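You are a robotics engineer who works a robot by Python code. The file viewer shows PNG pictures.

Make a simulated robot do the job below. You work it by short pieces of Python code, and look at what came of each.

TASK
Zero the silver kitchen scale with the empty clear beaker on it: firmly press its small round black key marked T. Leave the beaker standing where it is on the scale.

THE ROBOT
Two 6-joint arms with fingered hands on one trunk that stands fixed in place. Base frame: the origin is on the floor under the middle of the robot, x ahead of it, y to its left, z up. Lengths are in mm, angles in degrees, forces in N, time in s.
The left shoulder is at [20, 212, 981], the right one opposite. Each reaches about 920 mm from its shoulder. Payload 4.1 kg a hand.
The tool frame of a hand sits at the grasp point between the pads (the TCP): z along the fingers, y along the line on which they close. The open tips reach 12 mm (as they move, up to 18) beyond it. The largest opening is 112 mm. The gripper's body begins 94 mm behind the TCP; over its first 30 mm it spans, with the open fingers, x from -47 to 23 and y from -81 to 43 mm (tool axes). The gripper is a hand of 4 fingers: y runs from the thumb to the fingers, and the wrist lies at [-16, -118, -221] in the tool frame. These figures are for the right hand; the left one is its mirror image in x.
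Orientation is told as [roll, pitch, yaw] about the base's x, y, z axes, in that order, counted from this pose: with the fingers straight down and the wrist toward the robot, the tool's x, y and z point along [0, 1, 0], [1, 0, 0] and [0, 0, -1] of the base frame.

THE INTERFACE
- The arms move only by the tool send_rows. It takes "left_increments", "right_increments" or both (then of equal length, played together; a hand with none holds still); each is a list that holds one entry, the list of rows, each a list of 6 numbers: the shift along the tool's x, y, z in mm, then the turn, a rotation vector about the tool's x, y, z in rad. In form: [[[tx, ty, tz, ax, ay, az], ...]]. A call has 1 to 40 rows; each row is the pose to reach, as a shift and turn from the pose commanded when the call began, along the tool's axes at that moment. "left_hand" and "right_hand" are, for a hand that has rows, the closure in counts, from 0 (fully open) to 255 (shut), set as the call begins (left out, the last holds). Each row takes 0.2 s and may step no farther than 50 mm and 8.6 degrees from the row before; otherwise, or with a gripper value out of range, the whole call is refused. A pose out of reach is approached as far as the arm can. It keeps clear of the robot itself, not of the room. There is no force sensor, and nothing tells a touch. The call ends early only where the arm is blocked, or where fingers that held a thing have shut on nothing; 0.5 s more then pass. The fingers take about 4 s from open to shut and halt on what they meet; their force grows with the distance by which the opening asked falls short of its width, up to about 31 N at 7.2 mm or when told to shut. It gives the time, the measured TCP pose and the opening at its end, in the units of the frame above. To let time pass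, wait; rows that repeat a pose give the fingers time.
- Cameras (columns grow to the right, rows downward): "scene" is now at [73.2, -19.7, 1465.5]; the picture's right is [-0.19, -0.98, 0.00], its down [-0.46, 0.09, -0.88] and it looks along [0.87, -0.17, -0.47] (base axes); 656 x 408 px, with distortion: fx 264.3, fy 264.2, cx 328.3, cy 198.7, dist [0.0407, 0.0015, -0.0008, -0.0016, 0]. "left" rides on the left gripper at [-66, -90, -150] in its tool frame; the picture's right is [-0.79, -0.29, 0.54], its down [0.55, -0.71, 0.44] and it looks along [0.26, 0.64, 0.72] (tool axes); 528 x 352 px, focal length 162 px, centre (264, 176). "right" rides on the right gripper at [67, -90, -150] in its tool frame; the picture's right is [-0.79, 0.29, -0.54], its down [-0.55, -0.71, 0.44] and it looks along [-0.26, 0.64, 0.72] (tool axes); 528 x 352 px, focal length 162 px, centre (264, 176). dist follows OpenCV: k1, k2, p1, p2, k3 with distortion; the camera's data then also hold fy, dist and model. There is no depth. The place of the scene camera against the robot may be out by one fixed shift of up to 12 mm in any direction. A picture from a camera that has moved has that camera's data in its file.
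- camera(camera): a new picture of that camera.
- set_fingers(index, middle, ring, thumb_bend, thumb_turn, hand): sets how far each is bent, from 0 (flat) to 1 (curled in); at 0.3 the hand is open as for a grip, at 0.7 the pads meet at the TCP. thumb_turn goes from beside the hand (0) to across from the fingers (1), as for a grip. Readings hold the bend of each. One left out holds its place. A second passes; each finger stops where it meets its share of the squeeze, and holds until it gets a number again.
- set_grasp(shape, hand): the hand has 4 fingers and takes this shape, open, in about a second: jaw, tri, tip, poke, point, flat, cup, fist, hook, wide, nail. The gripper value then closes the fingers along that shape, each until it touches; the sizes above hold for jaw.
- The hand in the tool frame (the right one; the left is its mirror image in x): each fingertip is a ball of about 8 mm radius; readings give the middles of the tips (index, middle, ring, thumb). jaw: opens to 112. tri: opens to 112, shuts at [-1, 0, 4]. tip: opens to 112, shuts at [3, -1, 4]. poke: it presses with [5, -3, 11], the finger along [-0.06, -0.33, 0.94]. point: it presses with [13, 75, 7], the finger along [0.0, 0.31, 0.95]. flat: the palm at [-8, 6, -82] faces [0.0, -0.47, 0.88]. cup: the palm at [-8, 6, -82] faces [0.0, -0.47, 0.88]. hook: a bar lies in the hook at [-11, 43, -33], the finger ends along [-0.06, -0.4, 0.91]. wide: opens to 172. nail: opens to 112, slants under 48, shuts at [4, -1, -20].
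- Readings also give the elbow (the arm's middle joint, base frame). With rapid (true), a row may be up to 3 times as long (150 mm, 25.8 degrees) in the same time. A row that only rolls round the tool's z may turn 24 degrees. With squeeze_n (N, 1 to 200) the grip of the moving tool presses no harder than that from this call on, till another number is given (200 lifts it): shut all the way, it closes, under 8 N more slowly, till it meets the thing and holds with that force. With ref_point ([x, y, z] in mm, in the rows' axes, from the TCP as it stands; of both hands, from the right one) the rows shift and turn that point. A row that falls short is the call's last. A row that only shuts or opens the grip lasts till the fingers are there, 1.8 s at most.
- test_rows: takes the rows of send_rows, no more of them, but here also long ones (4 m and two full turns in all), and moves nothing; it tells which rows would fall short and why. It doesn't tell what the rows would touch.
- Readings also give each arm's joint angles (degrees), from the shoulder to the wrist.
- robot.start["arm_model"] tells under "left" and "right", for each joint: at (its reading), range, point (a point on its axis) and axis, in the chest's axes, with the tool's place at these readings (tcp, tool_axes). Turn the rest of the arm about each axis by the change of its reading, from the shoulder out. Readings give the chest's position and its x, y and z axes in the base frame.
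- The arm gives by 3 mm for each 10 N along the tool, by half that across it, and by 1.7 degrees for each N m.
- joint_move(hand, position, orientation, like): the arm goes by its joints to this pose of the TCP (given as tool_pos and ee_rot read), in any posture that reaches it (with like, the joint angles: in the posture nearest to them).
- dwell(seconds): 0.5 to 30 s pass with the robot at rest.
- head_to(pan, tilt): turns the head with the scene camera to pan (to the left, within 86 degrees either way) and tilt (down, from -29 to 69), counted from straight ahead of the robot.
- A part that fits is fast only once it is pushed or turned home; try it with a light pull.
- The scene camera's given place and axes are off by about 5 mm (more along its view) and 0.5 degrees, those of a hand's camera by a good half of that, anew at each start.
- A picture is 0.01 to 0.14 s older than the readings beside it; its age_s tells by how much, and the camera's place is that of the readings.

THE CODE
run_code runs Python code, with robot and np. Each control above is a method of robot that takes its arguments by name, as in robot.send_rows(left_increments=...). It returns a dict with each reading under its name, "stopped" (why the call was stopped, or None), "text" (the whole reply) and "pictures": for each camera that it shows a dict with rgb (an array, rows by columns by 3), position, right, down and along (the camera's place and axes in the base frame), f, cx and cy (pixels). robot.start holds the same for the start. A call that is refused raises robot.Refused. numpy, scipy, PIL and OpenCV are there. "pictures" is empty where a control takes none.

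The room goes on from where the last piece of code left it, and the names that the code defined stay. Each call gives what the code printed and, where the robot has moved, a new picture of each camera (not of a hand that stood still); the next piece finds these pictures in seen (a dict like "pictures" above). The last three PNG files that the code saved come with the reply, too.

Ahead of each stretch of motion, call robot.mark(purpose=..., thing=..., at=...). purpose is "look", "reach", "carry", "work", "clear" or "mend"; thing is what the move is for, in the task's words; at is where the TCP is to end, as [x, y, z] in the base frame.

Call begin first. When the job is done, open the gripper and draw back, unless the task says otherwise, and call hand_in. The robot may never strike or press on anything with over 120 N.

Request:
begin()

```text
The code runs in /workdir/runs/start0.
time_s: 0.0
left_tool_pos: [444.7, 129.3, 1185.3]
left_ee_rot: [0.0, 0.0, -5.9]
left_gripper_width: 111.5
left_shape: jaw
left_bend: [0.3, 0.3, 0.3, 0.3, 0.97]
left_fingertips: [[-12.0, 63.1, 4.1], [10.4, 64.2, 3.5], [33.9, 64.1, -0.5], [0.2, -64.0, 1.1]]
left_joint angles: [-40.1, 5.6, 0.0, 96.5, -38.7, 61.7, 41.4]
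left_elbow: [76.0, 295.1, 1340.9]
right_tool_pos: [511.9, -315.4, 1141.0]
right_ee_rot: [0.0, -0.1, -5.9]
right_gripper_width: 111.5
right_shape: jaw
right_bend: [0.3, 0.3, 0.3, 0.3, 0.97]
right_fingertips: [[11.9, 62.5, 4.0], [-10.9, 64.5, 4.0], [-33.8, 64.4, -0.6], [0.6, -64.0, 2.4]]
right_joint angles: [-12.5, 7.2, 0.0, 91.4, -35.1, 52.0, 26.3]
right_elbow: [100.4, -319.8, 1329.3]
chest position: [-0.8, 0.6, 980.7]
chest axes: [[1.0, 0.0, 0.0], [0.0, 1.0, 0.0], [0.0, 0.0, 1.0]]
head pan, tilt: [-10.8, 27.8]
at 0 s; pictures: scene, right, left
```

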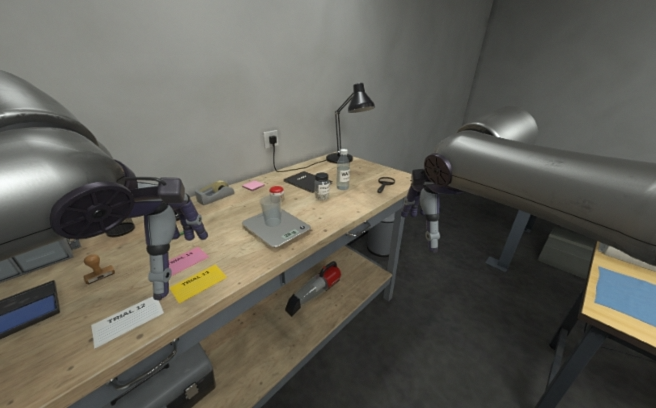

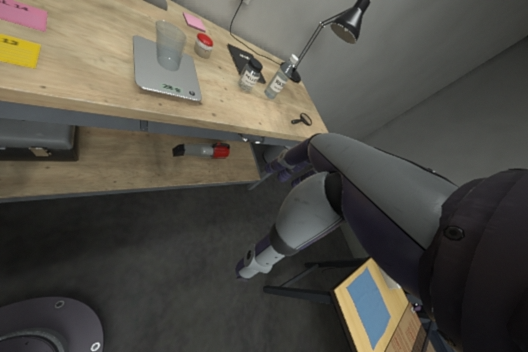

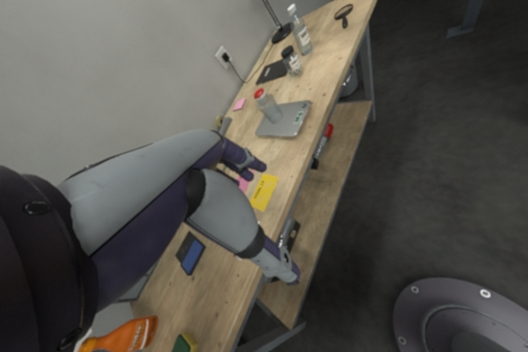

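```python
from PIL import Image
import cv2, json
P=robot.start['pictures']
for k,p in P.items():
    print(k,{a:(np.round(b,3).tolist() if a!='rgb' and not isinstance(b,str) else None) for a,b in p.items()})
print(robot.start['arm_model'])
def crop(p,box,s,name):
    im=Image.fromarray(p['rgb']).crop(box)
    im=im.resize((im.width*s,im.height*s),Image.BICUBIC); im.save(name)
crop(P['scene'],(230,175,330,255),10,'a.png')
crop(P['right'],(120,10,230,110),9,'b.png')
crop(P['left'],(240,75,330,150),10,'c.png')
```

```text
scene {'position': [73.2, -19.7, 1465.5], 'right': [-0.188, -0.982, 0.0], 'down': [-0.458, 0.088, -0.884], 'along': [0.869, -0.166, -0.467], 'f': 264.3, 'cx': 328.3, 'cy': 198.7, 'fy': 264.2, 'dist': [0.041, 0.002, -0.001, -0.002, 0.0], 'model': None, 'age_s': 0.03, 'rgb': None}
right {'position': [429.4, -239.5, 1290.4], 'right': [0.205, -0.817, 0.539], 'down': [-0.762, -0.479, -0.436], 'along': [0.614, -0.322, -0.72], 'f': 162.5, 'cx': 264.0, 'cy': 176.0, 'age_s': 0.046, 'rgb': None}
left {'position': [348.9, 73.5, 1333.9], 'right': [-0.366, -0.76, -0.537], 'down': [-0.65, 0.622, -0.437], 'along': [0.666, 0.189, -0.722], 'f': 162.5, 'cx': 264.0, 'cy': 176.0, 'age_s': 0.031, 'rgb': None}
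{'left': {'at': [-40.06, 5.62, 0.0, 96.51, -38.67, 61.68, 41.44], 'range': [[-129.0, 129.0], [-84.0, 118.0], [0.0, 0.0], [2.0, 147.0], [-164.0, 164.0], [-115.0, 115.0], [-172.0, 172.0]], 'point': [[20.0, 156.6, -151.4], [20.0, 211.9, 0.0], [28.4, 243.4, 106.8], [75.6, 293.8, 360.7], [148.7, 241.8, 397.4], [329.3, 158.4, 425.7], [371.2, 154.1, 369.8]], 'axis': [[0.0, 0.3429, 0.9394], [0.6436, 0.7189, -0.2624], [0.0, 0.0, 0.0], [0.6436, 0.7189, -0.2624], [-0.7483, 0.6632, -0.0183], [0.603, 0.6914, 0.3979], [-0.5985, 0.0622, 0.7988]], 'slides': [False, False, False, False, False, False, False], 'tcp': [445.1, 129.8, 204.4], 'tool_axes': [[0.103, 0.9947, -0.0003], [0.9947, -0.103, -0.0002], [-0.0002, -0.0003, -1.0]]}, 'right': {'at': [-12.46, 7.21, 0.0, 91.38, -35.11, 51.96, 26.3], 'range': [[-129.0, 129.0], [-84.0, 118.0], [0.0, 0.0], [2.0, 147.0], [-164.0, 164.0], [-115.0, 115.0], [-172.0, 172.0]], 'point': [[20.0, -156.6, -151.4], [20.0, -211.9, 0.0], [33.7, -247.1, 105.1], [100.8, -320.2, 348.7], [192.9, -308.8, 376.8], [393.5, -318.8, 380.7], [435.4, -323.1, 324.8]], 'axis': [[0.0, 0.3429, -0.9394], [-0.2158, 0.9172, 0.3348], [0.0, 0.0, 0.0], [-0.2158, 0.9172, 0.3348], [0.9655, 0.2517, -0.0672], [-0.2605, 0.9279, -0.2666], [0.5987, -0.0614, -0.7986]], 'slides': [False, False, False, False, False, False, False], 'tcp': [512.8, -314.5, 159.3], 'tool_axes': [[0.1021, 0.9948, 0.0], [0.9948, -0.1021, 0.0], [0.0, 0.0, -1.0]]}}
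at 0 s; pictures: a.png, b.png, c.png
```

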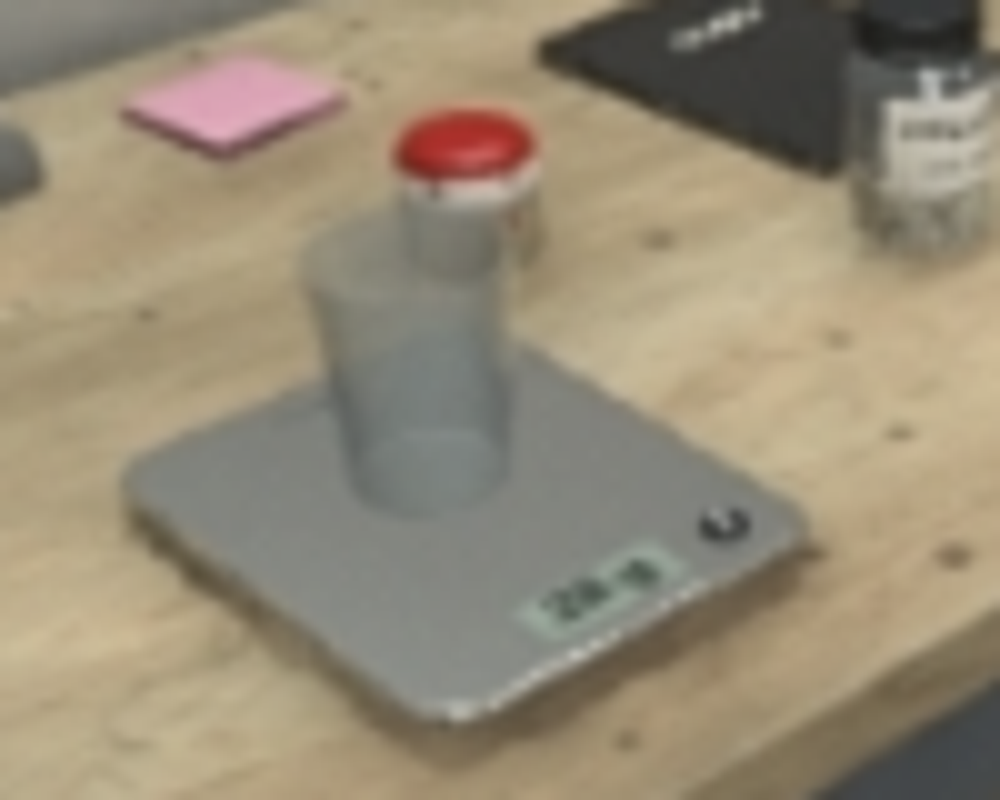

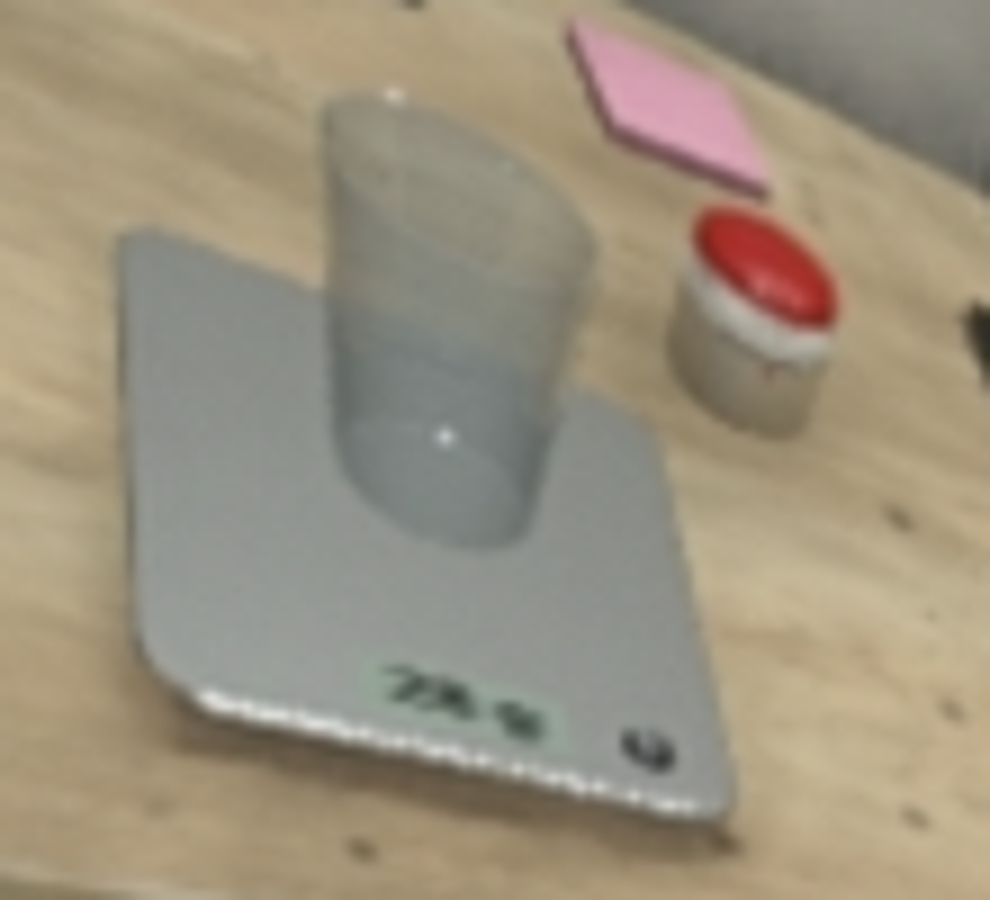

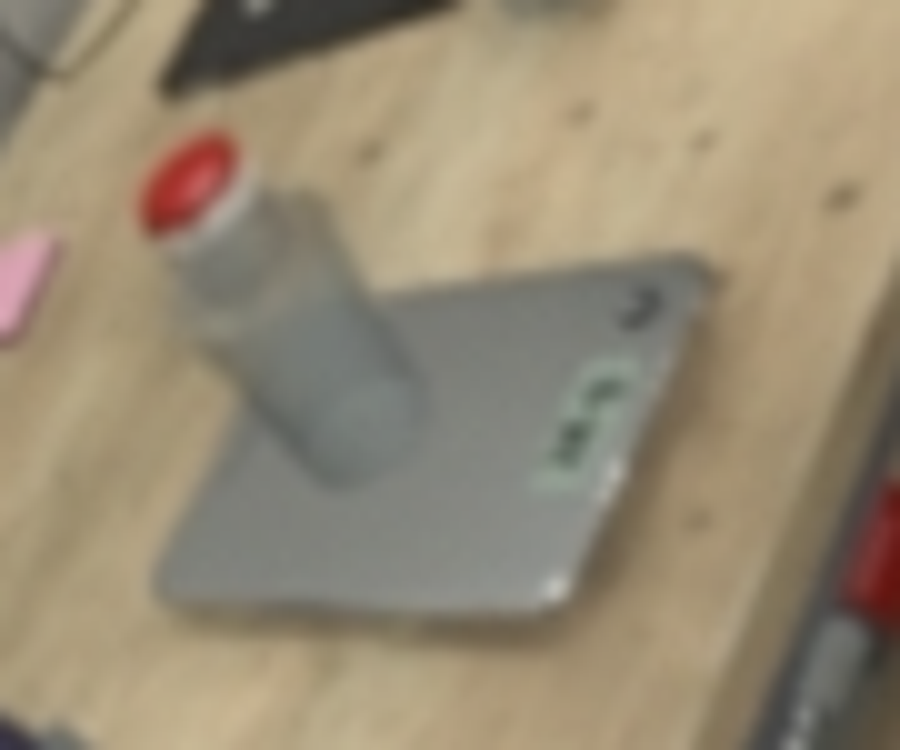

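```python
def ray(p,u,v):
    x=(u-p['cx'])/p['f']; y=(v-p['cy'])/p.get('fy',p['f'])
    if p.get('dist') is not None:
        x,y=cv2.undistortPoints(np.array([[[x,y]]],float),np.eye(3),np.array(p['dist'],float))[0,0]
    d=np.array(p['right'])*x+np.array(p['down'])*y+np.array(p['along'])
    return np.array(p['position'],float),d/np.linalg.norm(d)
def tri(rs):
    A=np.zeros((3,3));b=np.zeros(3)
    for o,d in rs:
        M=np.eye(3)-np.outer(d,d);A+=M;b+=M@o
    X=np.linalg.solve(A,b)
    return X,[round(float(np.linalg.norm(np.cross(X-o,d))),1) for o,d in rs]
def proj(p,X):
    q=np.array(X,float)-np.array(p['position'])
    c=np.array([q@p['right'],q@p['down'],q@p['along']])
    if p.get('dist') is not None:
        x,y=cv2.projectPoints(c[None],np.zeros(3),np.zeros(3),np.eye(3),np.array(p['dist'],float))[0][0,0]
    else: x,y=c[:2]/c[2]
    return np.array([p['cx']+p['f']*x,p['cy']+p.get('fy',p['f'])*y])
S=lambda x,y:ray(P['scene'],230+x/10,175+y/10)
Rr=lambda x,y:ray(P['right'],120+x/9,10+y/9)
L=lambda x,y:ray(P['left'],240+x/10,75+y/10)
for n,rs in dict(key=[S(724,524),Rr(648,750),L(637,310)],disp=[S(602,590),Rr(465,705),L(588,425)],red=[S(466,145),Rr(765,268),L(190,183)],
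  beakbase=[S(430,470),Rr(438,482),L(362,430)],knot=[S(955,555),Rr(916,818),L(842,196)],knot2=[S(627,740),Rr(362,850),L(697,520)],knot3=[S(660,240),Rr(900,518),L(372,153)],
  beaktop=[S(402,255),Rr(460,190)],fl=[S(445,725),Rr(160,695),L(560,608)],fr=[S(810,525),Rr(730,815),L(705,258)],bl=[S(122,480),Rr(120,235),L(155,600)]).items():
    print(n,*tri(rs))
    if len(rs)==3: print('    ',tri(rs[1:]),tri(rs[:2]))
```

```text
key [898.06857336 -89.33721412 910.00530029] [10.0, 4.1, 6.5]
     (array([894.22206147, -94.57433744, 912.36260051]), [1.4, 1.4]) (array([932.736195  , -82.55040284, 885.53916644]), [2.1, 2.1])
disp [865.22525509 -43.03090159 909.47625036] [10.8, 4.0, 7.5]
     (array([860.41517698, -49.17274866, 912.90059163]), [1.6, 1.6]) (array([896.78145294, -33.41068135, 886.07862822]), [2.2, 2.2])
red [1159.57660752   -3.15428891  948.741754  ] [10.2, 3.2, 7.5]
     (array([1150.21127001,   -9.20429258,  951.80028432]), [1.6, 1.6]) (array([1204.81471143,    7.82398793,  929.04056219]), [0.9, 0.9])
beakbase [960.19442611  17.66022966 908.48170872] [10.1, 3.0, 7.3]
     (array([953.06641939,  11.07492368, 913.34767658]), [0.1, 0.1]) (array([991.15358692,  29.18221978, 887.78187692]), [1.4, 1.4])
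knot [ 891.94501062 -173.69316901  912.14330812] [20.5, 36.6, 18.6]
     (array([ 889.47026251, -177.66526438,  925.26692611]), [27.1, 27.1]) (array([ 961.63957649, -173.84396967,  873.62976765]), [26.5, 26.5])
knot2 [805.64025373 -46.58562219 888.92083539] [10.9, 3.9, 7.3]
     (array([801.40940295, -52.80329532, 892.99001135]), [0.6, 0.6]) (array([831.84687848, -37.43765027, 865.37433643]), [2.9, 2.9])
knot3 [1158.62601952  -85.86851959  894.84481783] [9.9, 4.3, 6.9]
     (array([1152.22914569,  -90.95116239,  897.77017913]), [2.5, 2.5]) (array([1212.8806822 ,  -78.78297985,  867.66767988]), [0.2, 0.2])
beaktop [984.48494746  30.19488855 989.46818549] [0.9, 0.9]
fl [805.24498168  12.50985076 901.99122538] [11.8, 4.1, 8.2]
     (array([800.25430642,   5.28448995, 905.24992723]), [1.2, 1.2]) (array([829.87773927,  24.23802638, 881.61643563]), [4.0, 4.0])
fr [ 897.20693906 -121.19437155  906.95539645] [9.8, 4.2, 6.0]
     (array([ 893.95452463, -126.178276  ,  909.33426909]), [0.9, 0.9]) (array([ 934.10703395, -116.15896625,  880.08284243]), [1.9, 1.9])
bl [978.95863243 134.19134129 903.67052246] [9.7, 2.2, 7.7]
     (array([969.83693911, 126.06269535, 908.49568478]), [1.0, 1.0]) (array([1002.86437714,  147.60059158,  889.23154926]), [2.3, 2.3])
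at 0 s; pictures: none, as the robot has not moved
```

```python
from scipy.spatial.transform import Rotation as Rot, Slerp
R0=np.array([[0,1,0],[1,0,0],[0,0,-1]],float).T
def Rof(rpy): return Rot.from_euler('xyz',rpy,degrees=True).as_matrix()@R0
def rows_for(p0,Ra,poses):
    return [[*(Ra.T@(np.array(p)-p0)).tolist(),*Rot.from_matrix(Ra.T@R).as_rotvec().tolist()] for p,R in poses]
cur_p=np.array(robot.start['right_tool_pos']);cur_R=Rof(robot.start['right_ee_rot'])
key=np.array([894,-94.5,912.])
tipc=np.array([5,-3,11.])-8*np.array([-0.06,-0.33,0.94])
for pitch in (-20,-25,-30,-35,-40,-45):
    R=Rof([0,pitch,3])
    p=key+[0,0,8]-R@tipc
    r=robot.test_rows(right_increments=[rows_for(cur_p,cur_R,[(p+[-20,0,60],R),(p+[0,0,20],R),(p,R),(p+[0,0,-10],R),(p+[10,0,-15],R)])])
    print(pitch,r['text'])
```

```text
-20 right hand would fall short: row 1, 2, 3, 4, 5 (row 1: the arm is stretched; short by 48.0 mm and 2.0 degrees; no clear posture reaches the last pose from here)
right fingertips at the last pose, as now bent (base frame): [[964.0, -84.0, 924.0], [966.0, -106.0, 925.0], [966.0, -130.0, 929.0], [844.0, -102.0, 883.0]]
-25 right hand would fall short: row 1, 2, 3, 4, 5 (row 1: the arm is stretched; short by 13.0 mm and 1.0 degrees; no clear posture reaches the last pose from here)
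right fingertips at the last pose, as now bent (base frame): [[962.0, -84.0, 930.0], [964.0, -107.0, 930.0], [963.0, -130.0, 934.0], [846.0, -102.0, 878.0]]
-30 right hand would fall short: row 2, 5 (row 2: the arm is stretched; short by 7.0 mm and 0.0 degrees; no clear posture reaches the last pose from here)
right fingertips at the last pose, as now bent (base frame): [[959.0, -84.0, 934.0], [961.0, -107.0, 935.0], [960.0, -130.0, 938.0], [849.0, -102.0, 873.0]]
-35 every row is in reach
right fingertips at the last pose, as now bent (base frame): [[956.0, -84.0, 939.0], [958.0, -107.0, 940.0], [957.0, -130.0, 943.0], [852.0, -101.0, 868.0]]
-40 every row is in reach
right fingertips at the last pose, as now bent (base frame): [[953.0, -84.0, 944.0], [955.0, -107.0, 944.0], [953.0, -130.0, 947.0], [855.0, -101.0, 864.0]]
-45 right hand would fall short: row 1, 2, 3, 4, 5 (row 1: joint 4 at its end (1 is at the shoulder); short by 11.0 mm and 2.0 degrees; another posture of the arm reaches the last pose)
right fingertips at the last pose, as now bent (base frame): [[949.0, -84.0, 948.0], [951.0, -107.0, 948.0], [950.0, -130.0, 951.0], [859.0, -101.0, 859.0]]
at 0 s; pictures: scene
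```

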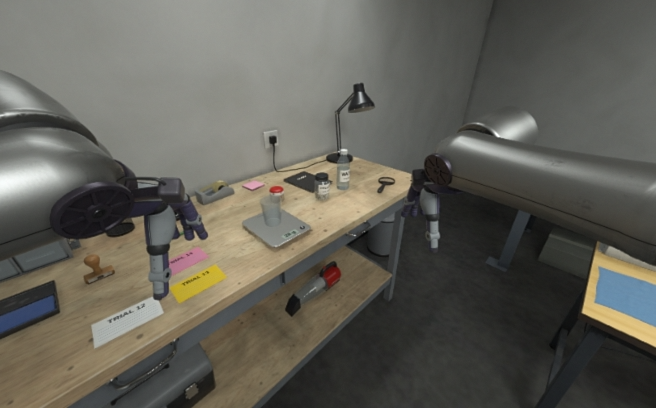

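```python
from scipy.optimize import least_squares
M=robot.start['arm_model']['right']; chest=np.array(robot.start['chest position'])
def fk(q,full=False):
    R=np.eye(3);t=np.zeros(3);pts=[]
    for i in range(7):
        a=np.array(M['axis'][i]);c=np.array(M['point'][i])
        pts.append(R@c+t+chest)
        Ri=Rot.from_rotvec(a*np.radians(q[i]-M['at'][i])).as_matrix()
        t=t+R@(c-Ri@c);R=R@Ri
    out=(R@np.array(M['tcp'])+t+chest, R@np.array(M['tool_axes']).T)
    return out+(pts,) if full else out
idx=[0,1,3,4,5,6]
def ik(p,R,q0):
    def f(x):
        q=np.zeros(7);q[idx]=x
        pp,RR=fk(q)
        return np.r_[pp-p,200*Rot.from_matrix(R.T@RR).as_rotvec()]
    s=least_squares(f,np.array(q0)[idx]);q=np.zeros(7);q[idx]=s.x
    return q,np.linalg.norm(s.fun)
def line(p0,Ra,p1,Rb,n,ease=True):
    sl=Slerp([0,1],Rot.from_matrix([Ra,Rb]));out=[]
    for i in range(1,n+1):
        s=i/n
        if ease: s=0.5-0.5*np.cos(np.pi*s)
        out.append((p0+(p1-p0)*s,sl(min(s,1)).as_matrix()))
    return out
for rpy in ([0,-36,3],[0,-36,10],[0,-36,-5],[0,-34,3],[0,-38,15]):
    R=Rof(rpy);p=key+[0,0,8]-R@tipc
    q=np.array(M['at']);print(rpy)
    for pp,RR in line(cur_p,cur_R,p+[-15,0,60],R,5,False)+line(p+[-15,0,60],R,p+[0,0,20],R,1,False)+line(p+[0,0,20],R,p+[0,0,-10],R,3,False):
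        q,e=ik(pp,RR,q);pts=fk(q,True)[2];print('  ',pp.round(),q.round(),round(e,1),pts[3].round(),pts[5].round())
```

```text
[0, -36, 3]
   [ 585. -272. 1109.] [-13.  14.   0.  95. -46.  37.  38.] 0.0 [ 144. -305. 1320.] [ 439. -280. 1314.]
   [ 658. -229. 1078.] [-11.  23.   0.  95. -67.  25.  59.] 0.0 [ 197. -290. 1300.] [ 488. -241. 1262.]
   [ 731. -186. 1046.] [  -8.   34.    0.   90. -100.   18.   89.] 0.0 [ 257. -278. 1262.] [ 540. -203. 1208.]
   [ 804. -143. 1015.] [  -7.   48.    0.   75. -125.   16.  110.] 0.0 [ 317. -256. 1202.] [ 594. -165. 1151.]
   [ 878. -100.  983.] [  -7.   65.    0.   50. -131.   13.  113.] 0.0 [ 370. -214. 1110.] [ 653. -128. 1093.]
   [ 893. -100.  943.] [  -5.   72.    0.   42. -131.   11.  113.] 0.0 [ 383. -206. 1067.] [ 668. -128. 1053.]
   [ 893. -100.  933.] [  -5.   73.    0.   42. -135.   11.  117.] 0.0 [ 384. -208. 1062.] [ 668. -128. 1043.]
   [ 893. -100.  923.] [  -4.   74.    0.   42. -139.   11.  121.] 0.0 [ 385. -210. 1057.] [ 668. -128. 1033.]
   [ 893. -100.  913.] [  -4.   74.    0.   41. -142.   11.  124.] 0.0 [ 387. -211. 1051.] [ 668. -128. 1023.]
[0, -36, 10]
   [ 585. -272. 1109.] [-12.  15.   0.  94. -43.  37.  35.] 0.0 [ 145. -306. 1320.] [ 439. -285. 1314.]
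   [ 658. -229. 1078.] [-11.  23.   0.  94. -61.  23.  51.] 0.0 [ 197. -291. 1300.] [ 489. -251. 1262.]
   [ 732. -186. 1046.] [ -7.  34.   0.  89. -98.  13.  83.] 0.0 [ 256. -283. 1261.] [ 542. -218. 1208.]
   [ 805. -143. 1015.] [  -4.   48.    0.   73. -134.    7.  116.] 0.0 [ 318. -270. 1197.] [ 598. -187. 1151.]
   [ 878. -100.  983.] [  -3.   67.    0.   43. -150.   -0.  129.] 0.0 [ 375. -231. 1095.] [ 659. -156. 1093.]
   [ 893. -100.  943.] [  -2.   74.    0.   33. -147.   -2.  126.] 0.0 [ 387. -221. 1047.] [ 674. -156. 1053.]
   [ 893. -100.  933.] [  -1.   76.    0.   28. -161.   -6.  139.] 0.5 [ 389. -221. 1033.] [ 674. -155. 1043.]
   [ 893. -100.  923.] [  -1.   78.    0.   27. -161.   -6.  140.] 1.8 [ 390. -220. 1025.] [ 675. -154. 1034.]
   [ 893. -100.  913.] [  -1.   79.    0.   25. -162.   -6.  140.] 3.0 [ 391. -218. 1016.] [ 676. -154. 1025.]
[0, -36, -5]
   [ 585. -272. 1109.] [-13.  15.   0.  95. -49.  38.  41.] 0.0 [ 144. -304. 1321.] [ 439. -274. 1314.]
   [ 658. -229. 1078.] [-12.  24.   0.  96. -72.  27.  65.] 0.0 [ 198. -288. 1300.] [ 487. -229. 1263.]
   [ 731. -186. 1046.] [ -10.   35.    0.   90. -100.   24.   92.] 0.0 [ 258. -269. 1262.] [ 539. -185. 1208.]
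   [ 804. -143. 1015.] [  -9.   49.    0.   76. -118.   24.  107.] 0.0 [ 318. -240. 1204.] [ 593. -140. 1152.]
   [ 877. -100.  983.] [ -10.   67.    0.   51. -120.   23.  107.] 0.0 [ 370. -191. 1110.] [ 650.  -97. 1093.]
   [ 892. -100.  943.] [  -9.   73.    0.   43. -120.   22.  106.] 0.0 [ 382. -183. 1067.] [ 665.  -97. 1053.]
   [ 892. -100.  933.] [  -8.   74.    0.   43. -123.   22.  109.] 0.0 [ 383. -184. 1063.] [ 665.  -97. 1043.]
   [ 892. -100.  923.] [  -8.   75.    0.   44. -125.   22.  111.] 0.0 [ 384. -186. 1058.] [ 665.  -97. 1033.]
   [ 892. -100.  913.] [  -7.   75.    0.   44. -127.   22.  113.] 0.0 [ 385. -187. 1053.] [ 665.  -97. 1023.]
[0, -34, 3]
   [ 585. -272. 1109.] [-13.  15.   0.  94. -45.  38.  37.] 0.0 [ 146. -305. 1320.] [ 440. -280. 1315.]
   [ 658. -229. 1078.] [-12.  24.   0.  94. -64.  26.  55.] 0.0 [ 199. -288. 1299.] [ 490. -241. 1265.]
   [ 731. -186. 1046.] [ -9.  35.   0.  88. -93.  19.  82.] 0.0 [ 258. -273. 1262.] [ 543. -203. 1212.]
   [ 804. -143. 1015.] [  -8.   48.    0.   74. -115.   16.  101.] 0.0 [ 318. -250. 1203.] [ 598. -165. 1157.]
   [ 878. -100.  983.] [  -8.   66.    0.   49. -116.   13.  100.] 0.0 [ 370. -205. 1109.] [ 657. -128. 1101.]
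   [ 893. -100.  943.] [  -7.   73.    0.   41. -115.   11.   98.] 0.0 [ 383. -196. 1067.] [ 672. -128. 1061.]
   [ 893. -100.  933.] [  -6.   73.    0.   41. -120.   11.  102.] 0.0 [ 384. -199. 1062.] [ 672. -128. 1051.]
   [ 893. -100.  923.] [  -6.   74.    0.   41. -124.   11.  107.] 0.0 [ 385. -201. 1057.] [ 672. -128. 1041.]
   [ 893. -100.  913.] [  -5.   75.    0.   41. -128.   11.  111.] 0.0 [ 386. -203. 1051.] [ 672. -128. 1031.]
[0, -38, 15]
   [ 585. -272. 1109.] [-12.  14.   0.  94. -42.  36.  33.] 0.0 [ 144. -307. 1320.] [ 438. -288. 1313.]
   [ 659. -229. 1078.] [-10.  23.   0.  94. -59.  20.  48.] 0.0 [ 196. -294. 1300.] [ 487. -258. 1260.]
   [ 732. -186. 1046.] [  -5.   34.    0.   90. -106.    8.   90.] 0.0 [ 255. -293. 1259.] [ 541. -230. 1204.]
   [ 805. -143. 1015.] [  -1.   49.    0.   65. -166.   -2.  145.] 3.8 [ 323. -282. 1187.] [ 600. -198. 1148.]
   [ 879. -100.  983.] [  -2.   70.    0.   35. -140.   -8.  117.] 9.2 [ 381. -229. 1073.] [ 670. -174. 1095.]
   [ 894. -100.  943.] [   0.   85.    0.    7. -153.  -19.  131.] 0.0 [ 393. -210.  975.] [ 676. -176. 1045.]
   [ 894. -100.  933.] [   0.   87.    0.    5. -153.  -19.  130.] 0.0 [ 393. -208.  965.] [ 676. -176. 1035.]
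   [ 894. -100.  923.] [   1.   88.    0.    4. -152.  -19.  129.] 0.0 [ 392. -206.  956.] [ 676. -176. 1025.]
   [ 894. -100.  913.] [   1.   90.    0.    3. -150.  -19.  128.] 0.0 [ 392. -205.  948.] [ 676. -176. 1015.]
at 0 s; pictures: none, as the robot has not moved
```

```python
Rp=Rof([0,-35,-7])
hover=key+[0,0,8]-Rp@tipc+[0,0,50]
robot.mark(purpose="reach",thing="small round black key marked T",at=hover.round(1).tolist())
r=robot.set_grasp(shape="poke",hand="right")
print(r['text'])
ft=np.array(r['right_fingertips'])
print(tipc, hover,(Rp@ft.T).T+hover)
```

```text
time_s: 1.6
left_tool_pos: [444.7, 129.2, 1185.3]
left_ee_rot: [0.0, 0.0, -5.9]
left_gripper_width: 111.5
left_shape: jaw
left_bend: [0.3, 0.3, 0.3, 0.3, 0.97]
left_fingertips: [[-12.0, 63.1, 4.1], [10.4, 64.2, 3.5], [33.9, 64.1, -0.5], [0.2, -64.0, 1.1]]
left_joint angles: [-40.1, 5.6, 0.0, 96.5, -38.7, 61.7, 41.4]
left_elbow: [76.0, 295.1, 1340.9]
right_tool_pos: [511.8, -315.3, 1141.0]
right_ee_rot: [-0.1, 0.0, -5.8]
right_gripper_width: 0.0
right_shape: poke
right_bend: [0.69, 0.89, 0.89, 1.0, 0.96]
right_fingertips: [[5.5, 6.2, 5.3], [-11.1, -13.8, -31.5], [-27.5, -17.9, -35.8], [10.9, 0.6, -40.9]]
right_joint angles: [-12.5, 7.2, 0.0, 91.4, -35.1, 51.9, 26.3]
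right_elbow: [100.4, -319.8, 1329.3]
chest position: [-0.8, 0.6, 980.7]
chest axes: [[1.0, 0.0, 0.0], [0.0, 1.0, 0.0], [0.0, 0.0, 1.0]]
head pan, tilt: [-10.8, 27.8]
[ 5.48 -0.36  3.48] [891.64368486 -99.73183472 973.05713663] [[ 900.37214849  -95.26225126  972.2718047 ]
 [ 861.1379133  -107.16955602  990.9450712 ]
 [ 853.35777194 -122.73743592  992.11576161]
 [ 870.17547407  -86.11401279 1006.9046011 ]]
at 2 s; pictures: scene, right
```

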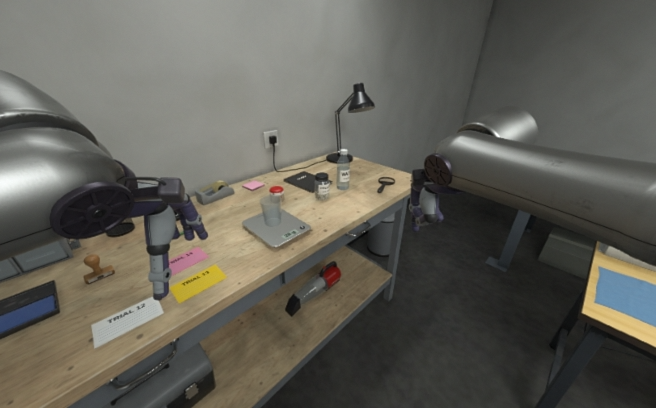

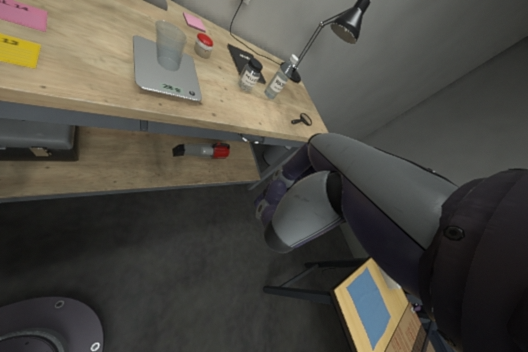

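```python
r=robot.camera(camera="right"); print(r['text'])
pc=r['pictures']['right']
cur_p=np.array([511.8,-315.3,1141.0]);cur_R=Rof([0,-0.05,-5.85])
im=np.ascontiguousarray(cv2.resize(pc['rgb'],None,fx=2,fy=2,interpolation=cv2.INTER_CUBIC))
tip=ft[0]
base=key+[0,0,8]-Rp@tip
for i,off in enumerate(([0,0,0],[0,0,20],[0,0,50],[-30,0,50],[-25,-25,50],[-60,-40,70])):
    kt=Rp.T@(key-(base+off)); uv=proj(pc,cur_p+cur_R@kt);print(off,uv)
    cv2.circle(im,tuple((uv*2).astype(int)),3,(255,0,0),-1);cv2.putText(im,str(i),tuple((uv*2).astype(int)),0,0.5,(255,255,0))
for t in ft:
    cv2.circle(im,tuple((proj(pc,cur_p+cur_R@t)*2).astype(int)),3,(0,255,0),-1)
Image.fromarray(im).save('a.png')
```

```text
taken
[0, 0, 0] [253.77303359 209.71192046]
[0, 0, 20] [243.90993478 221.65100338]
[0, 0, 50] [229.92601175 238.5782612 ]
[-30, 0, 50] [230.34027955 222.74189465]
[-25, -25, 50] [214.17380809 217.60667482]
[-60, -40, 70] [200.69269506 208.31198438]
at 2 s; pictures: a.png
```

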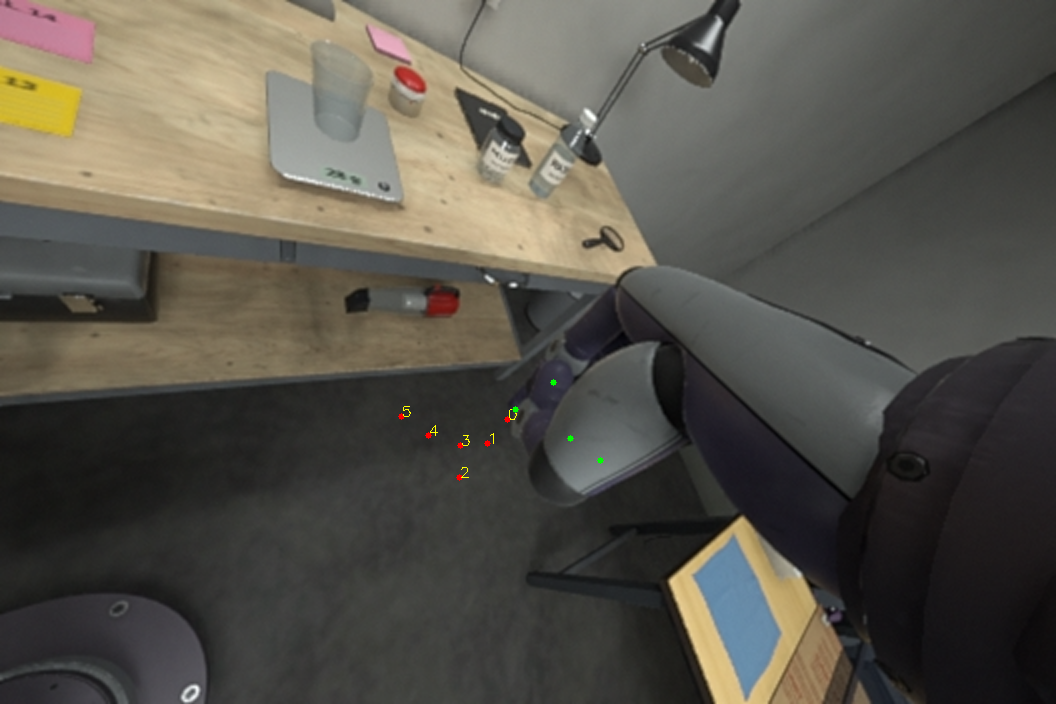

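```python
hover=base+[0,0,50]
rows=rows_for(cur_p,cur_R,line(cur_p,cur_R,hover,Rp,16))
t=robot.test_rows(right_increments=[rows]);print(t['text'])
if 'every row' in t['text']:
    robot.mark(purpose="reach",thing="small round black key marked T",at=hover.round(1).tolist())
    r=robot.send_rows(right_increments=[rows]);print(r['text'],hover)
    cur_p,cur_R=hover.copy(),Rp
```

```text
every row is in reach
right fingertips at the last pose, as now bent (base frame): [[895.0, -93.0, 969.0], [856.0, -105.0, 987.0], [848.0, -121.0, 989.0], [865.0, -84.0, 1004.0]]
time_s: 5.5
left_tool_pos: [444.8, 129.3, 1185.2]
left_ee_rot: [0.0, 0.0, -5.9]
left_gripper_width: 111.5
left_shape: jaw
left_bend: [0.3, 0.3, 0.3, 0.3, 0.97]
left_fingertips: [[-12.0, 63.1, 4.1], [10.4, 64.2, 3.5], [33.9, 64.1, -0.5], [0.2, -64.0, 1.1]]
left_joint angles: [-40.1, 5.6, 0.0, 96.5, -38.7, 61.7, 41.4]
left_elbow: [76.0, 295.1, 1340.9]
right_tool_pos: [886.0, -99.8, 970.6]
right_ee_rot: [0.3, -34.9, -7.2]
right_gripper_width: 0.0
right_shape: poke
right_bend: [0.72, 0.91, 0.94, 1.0, 1.0]
right_fingertips: [[5.9, -0.4, 3.0], [-11.5, -15.2, -35.3], [-27.1, -20.7, -45.4], [7.0, -3.1, -45.1]]
right_joint angles: [-11.4, 71.2, 0.0, 43.5, -109.5, 24.8, 97.4]
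right_elbow: [378.2, -175.0, 1085.0]
right joints allow a turn about the tool's z of: [10.0, -20.0]
chest position: [-0.7, 0.6, 980.7]
chest axes: [[1.0, 0.0, -0.0001], [0.0, 1.0, 0.0], [0.0001, 0.0, 1.0]]
head pan, tilt: [-10.8, 27.8] [885.27153637 -98.96958347 970.78533193]
at 6 s; pictures: scene, right
```

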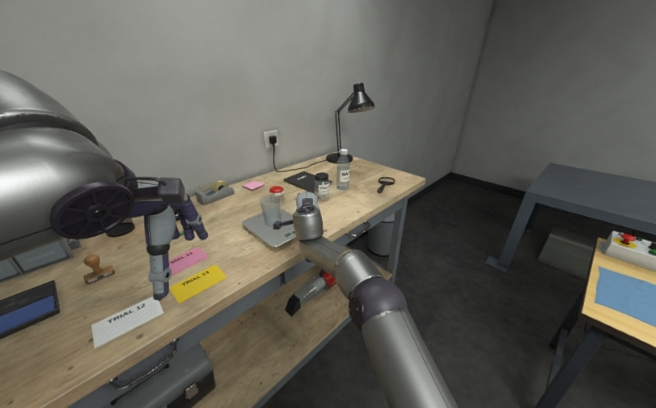

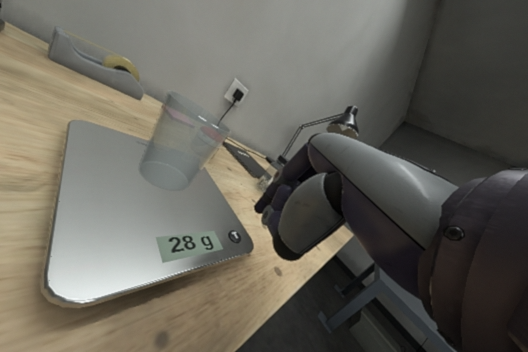

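```python
H1=seen['right']; r1=r
print({a:b for a,b in H1.items() if a!='rgb'})
crop(H1,(150,205,270,275),9,'a.png')
crop(H1,(220,222,250,252),30,'b.png')
crop(P['right'],(180,82,204,106),30,'c.png')
print(proj(H1,key))
```

```text
{'position': array([ 734. ,  -14. , 1041.9]), 'right': array([-0.1696, -0.78  ,  0.6023]), 'down': array([-0.398 , -0.505 , -0.7659]), 'along': array([ 0.9016, -0.3697, -0.2247]), 'f': 162.5, 'cx': 264.0, 'cy': 176.0, 'age_s': 0.023}
[229.94565988 237.14613144]
at 6 s; pictures: a.png, b.png, c.png
```

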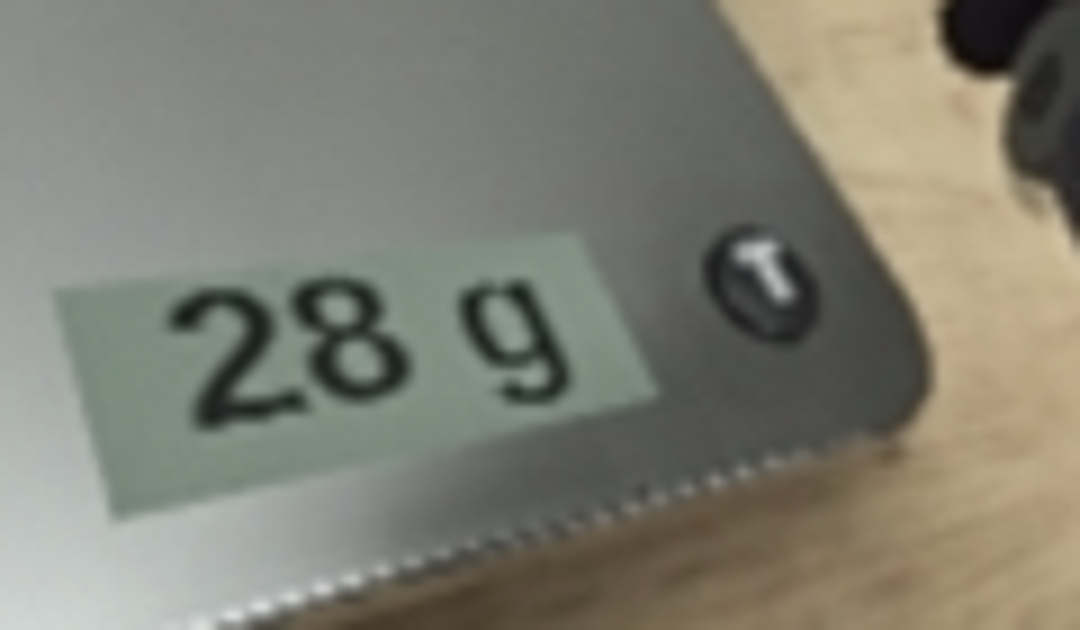

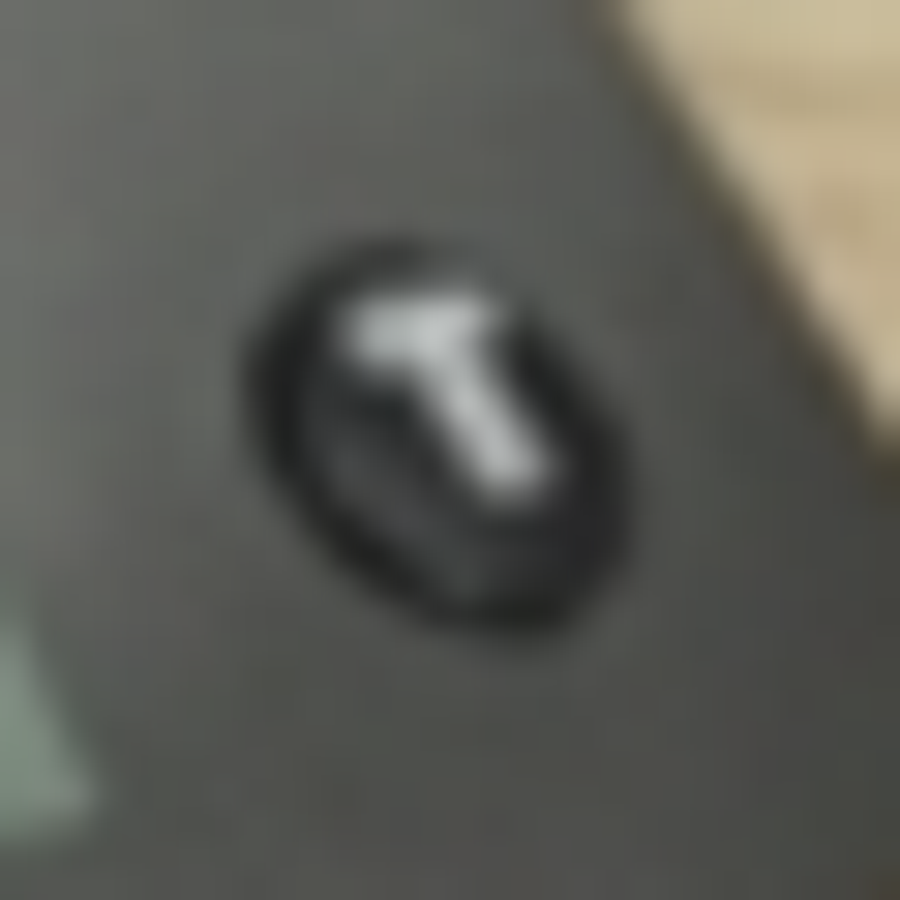

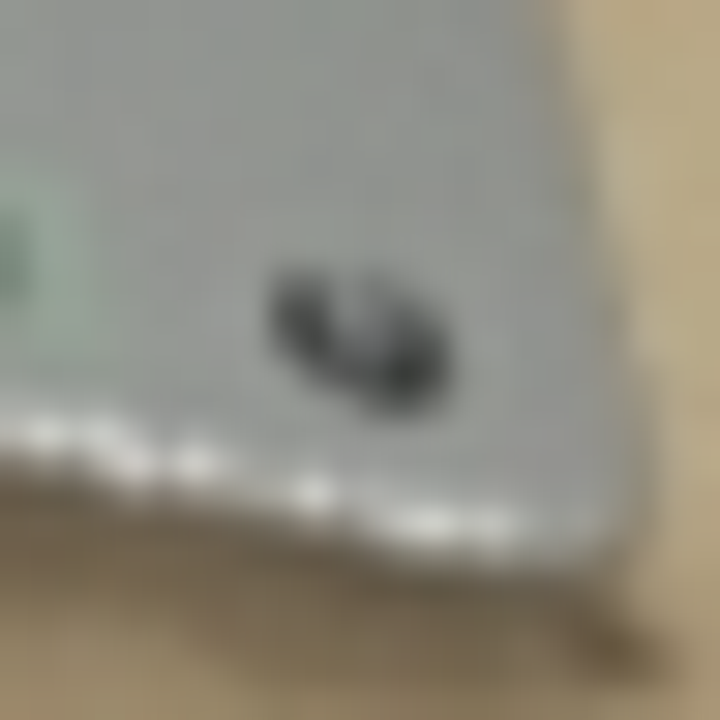

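```python
k1=ray(H1,234.67,236.67);k0=ray(P['right'],192.0,93.27);kl=L(637,310)
print('R0,H1',tri([k0,k1]));print('L,H1',tri([kl,k1]));print('all',tri([k0,k1,kl]))
def onz(rr,z): o,d=rr;return o+d*(z-o[2])/d[2]
kk=tri([k0,k1])[0]
dc=[onz(ray(H1,150+x/9,205+y/9),kk[2]-1) for x,y in [(53,288),(578,231),(661,395),(113,523)]]
print(np.round(dc,1),[np.linalg.norm(dc[i]-dc[(i+1)%4]).round(1) for i in range(4)])
print('knot2',tri([Rr(362,850),ray(H1,162,340)]))
ft=np.array(r1['right_fingertips']);mp=np.array(r1['right_tool_pos']);mR=Rof(r1['right_ee_rot'])
tipw=mp+mR@ft[0];print('tip',tipw,proj(H1,tipw))
def overlay(p,box,s,balls,name):
    im=np.array(Image.fromarray(p['rgb']).crop(box).resize(((box[2]-box[0])*s,(box[3]-box[1])*s),Image.BICUBIC))
    im=(255*(im/255.)**0.6).astype(np.uint8)
    for c,rad in balls:
        d=c-p['position'];d/=np.linalg.norm(d);a=np.cross(d,[0,0,1.]);a/=np.linalg.norm(a);b=np.cross(d,a)
        for th in np.linspace(0,2*np.pi,36):
            uv=(proj(p,c+rad*(a*np.cos(th)+b*np.sin(th)))-box[:2])*s
            cv2.circle(im,tuple(int(x) for x in uv),2,(0,255,0),-1)
    Image.fromarray(im).save(name)
overlay(H1,(220,170,300,250),12,[(tipw,8)],'a.png')
crop(H1,(0,0,528,352),2,'b.png')
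```

```text
R0,H1 (array([888.675126  , -96.51700559, 919.22398281]), [0.3, 0.3])
L,H1 (array([870.75203572, -87.37932034, 931.33243696]), [1.9, 1.9])
all (array([889.65815634, -95.42419499, 917.01418783]), [1.0, 2.3, 3.2])
[[851.2 -19.5 918.2]
 [886.  -69.8 918.2]
 [865.7 -83.1 918.2]
 [831.1 -32.8 918.2]] [np.float64(61.2), np.float64(24.3), np.float64(61.1), np.float64(24.1)]
knot2 (array([797.54007442, -54.84246915, 897.93503966]), [0.1, 0.1])
tip [888.10129496 -94.10281104 967.93605604] [256.8005691  207.38926742]
at 6 s; pictures: a.png, b.png
```

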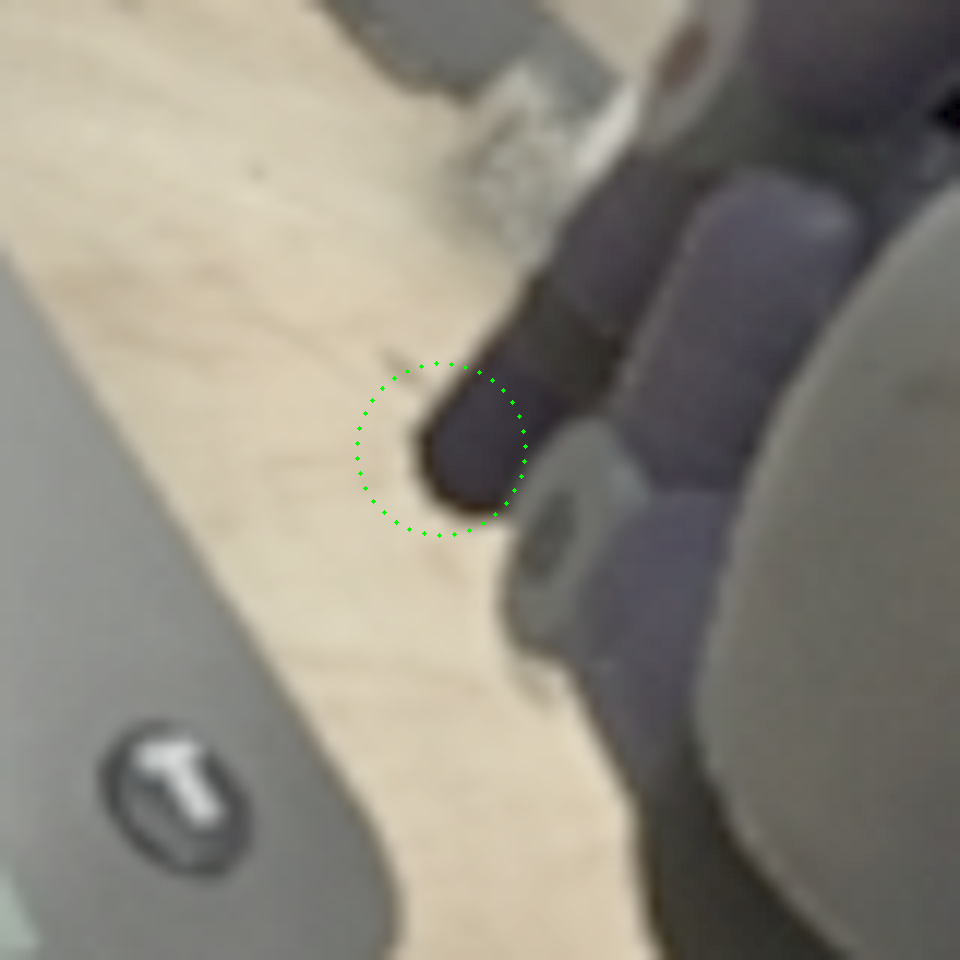

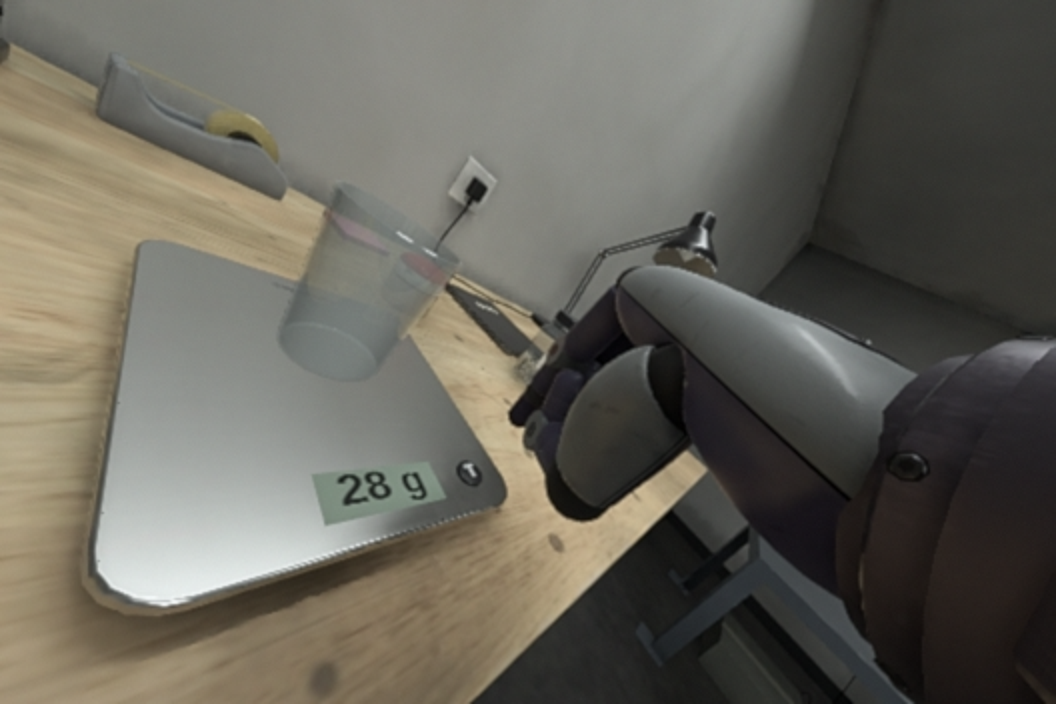

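```python
s_=lambda x,y:(230+x/10,175+y/10); r_=lambda x,y:(120+x/9,10+y/9); l_=lambda x,y:(240+x/10,75+y/10)
dcen=proj(H1,np.mean(dc,0))
views={'S':(P['scene'],0),'R':(P['right'],1),'L':(P['left'],2),'H':(H1,1)}
obs={'key':{'S':s_(724,524),'R':(192.0,93.27),'L':l_(637,310),'H':(234.67,236.67)},
 'disp':{'S':s_(602,590),'R':r_(465,705),'L':l_(588,425),'H':tuple(dcen)},
 'red':{'S':s_(466,145),'R':r_(765,268),'L':l_(190,183)},
 'knot2':{'S':s_(627,740),'R':r_(362,850),'L':l_(697,520),'H':(161.5,339.7)},
 'knot':{'S':s_(955,555),'R':(214.3,114.7),'L':l_(842,196),'H':(278.3,271.4)},
 'knot3':{'S':s_(660,240),'R':r_(900,518),'L':l_(372,153)}}
def adj(p,e):
    B=np.array([p['right'],p['down'],p['along']]).T;B2=B@Rot.from_rotvec(np.radians(e[3:])).as_matrix()
    q=dict(p);q['position']=np.array(p['position'])+B@e[:3];q['right'],q['down'],q['along']=B2.T;return q
def solve(tipobs):
    names=list(obs)
    X0=np.array([tri([ray(views[v][0],*uv) for v,uv in obs[n].items()])[0] for n in names])
    sig=np.array([[8,8,8,.4,.4,.4],[2,2,2.5,.25,.25,.25],[2,2,2.5,.25,.25,.25]])
    def f(x):
        E=x[:18].reshape(3,6);X=x[18:].reshape(-1,3);res=list((E/sig).ravel())
        for n,Xi in zip(names,X):
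            for v,uv in obs[n].items(): res+=list((proj(adj(views[v][0],E[views[v][1]]),Xi)-uv)/0.4)
        for p,tw,uv in tipobs: res+=list((proj(adj(p,E[1]),tw)-uv)/1.2)
        zs=[X[names.index(n)][2] for n in ('knot','knot2','knot3')];res+=[(zs[0]-zs[1])/.3,(zs[0]-zs[2])/.3]
        return np.array(res)
    s=least_squares(f,np.r_[np.zeros(18),X0.ravel()]);C=np.linalg.inv(s.jac.T@s.jac)
    print('cost',s.cost);print(s.x[:18].reshape(3,6).round(2));print(dict(zip(names,s.x[18:].reshape(-1,3).round(1).tolist())),np.sqrt(np.diag(C))[18:21].round(1))
    return s.x
x=solve([]);x=solve([(H1,tipw,(220+482/12,170+449/12))])
Hc=adj(H1,x[6:12]);kb=x[18:21]
for z in (0,1,2,3):print(z,onz(ray(Hc,235.4,235.2),kb[2]+z))
print([ (onz(ray(Hc,220+a/30,222+b/30),kb[2])-kb).round(1) for a,b in [(240,380),(400,235),(640,480),(520,645)]])
```

```text
cost 6.386769662485164
[[11.02 -3.13  8.25 -0.09  0.18 -0.31]
 [-1.32  0.33 -1.21 -0.06 -0.21  0.19]
 [-0.02 -0.37 -0.89  0.1  -0.05 -0.03]]
{'key': [887.1, -94.0, 918.7], 'disp': [855.8, -48.7, 918.5], 'red': [1144.2, -9.3, 956.1], 'knot2': [795.4, -51.8, 899.1], 'knot': [881.3, -178.5, 899.2], 'knot3': [1150.7, -90.3, 899.2]} [2.9 2.1 2.4]
cost 6.7433436953291235
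[[10.37 -3.08  8.27 -0.09  0.15 -0.3 ]
 [-2.3  -0.14 -1.2  -0.05 -0.22  0.21]
 [-0.29 -0.19 -0.68  0.07 -0.1  -0.04]]
{'key': [887.5, -92.9, 918.5], 'disp': [856.1, -47.6, 918.4], 'red': [1144.9, -8.1, 955.8], 'knot2': [795.8, -50.7, 898.9], 'knot': [881.6, -177.4, 899.0], 'knot3': [1151.2, -89.1, 899.0]} [2.8 1.7 2.1]
0 [890.42238709 -94.0092387  918.50967656]
1 [889.13900836 -93.336622   919.50967656]
2 [887.85562964 -92.6640053  920.50967656]
3 [886.57225092 -91.99138859 921.50967656]
[array([-1.4,  9.2,  0. ]), array([10.8,  1.8,  0. ]), array([ 2.6, -9.9,  0. ]), array([-9.1, -3.7,  0. ])]
at 6 s; pictures: none, as the robot has not moved
```

```python
keytop=np.array([887.6,-92.8,920.5])
d=keytop+[0,0,8+7]-tipw;print(d)
tgt=cur_p+d
robot.mark(purpose="reach",thing="small round black key marked T",at=(mp+d).round(1).tolist())
r=robot.send_rows(right_increments=[rows_for(cur_p,cur_R,line(cur_p,cur_R,tgt,Rp,5))]);cur_p=tgt
def rep(r):
    mp=np.array(r['right_tool_pos']);mR=Rof(r['right_ee_rot']);ft=np.array(r['right_fingertips'])
    print(r['stopped'],mp,r['right_ee_rot'],r['right_bend'],ft[0],'tip',(mp+mR@ft[0]).round(1));return mp+mR@ft[0]
tip2=rep(r)
H2=robot.camera(camera='right')['pictures']['right']
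print(proj(adj(H2,x[6:12]),keytop))
overlay(adj(H2,x[6:12]),(225,185,285,245),15,[(tip2,5.5),(keytop,0.5)],'a.png')
```

```text
[ -0.50129496   1.30281104 -32.43605604]
None [886.2 -97.6 939. ] [0.2, -34.9, -7.2] [0.72, 0.91, 0.94, 1.0, 1.0] [ 5.9 -0.4  3. ] tip [888.3 -91.9 936.3]
[251.77152011 217.74811554]
at 7 s; pictures: scene, right, a.png
```

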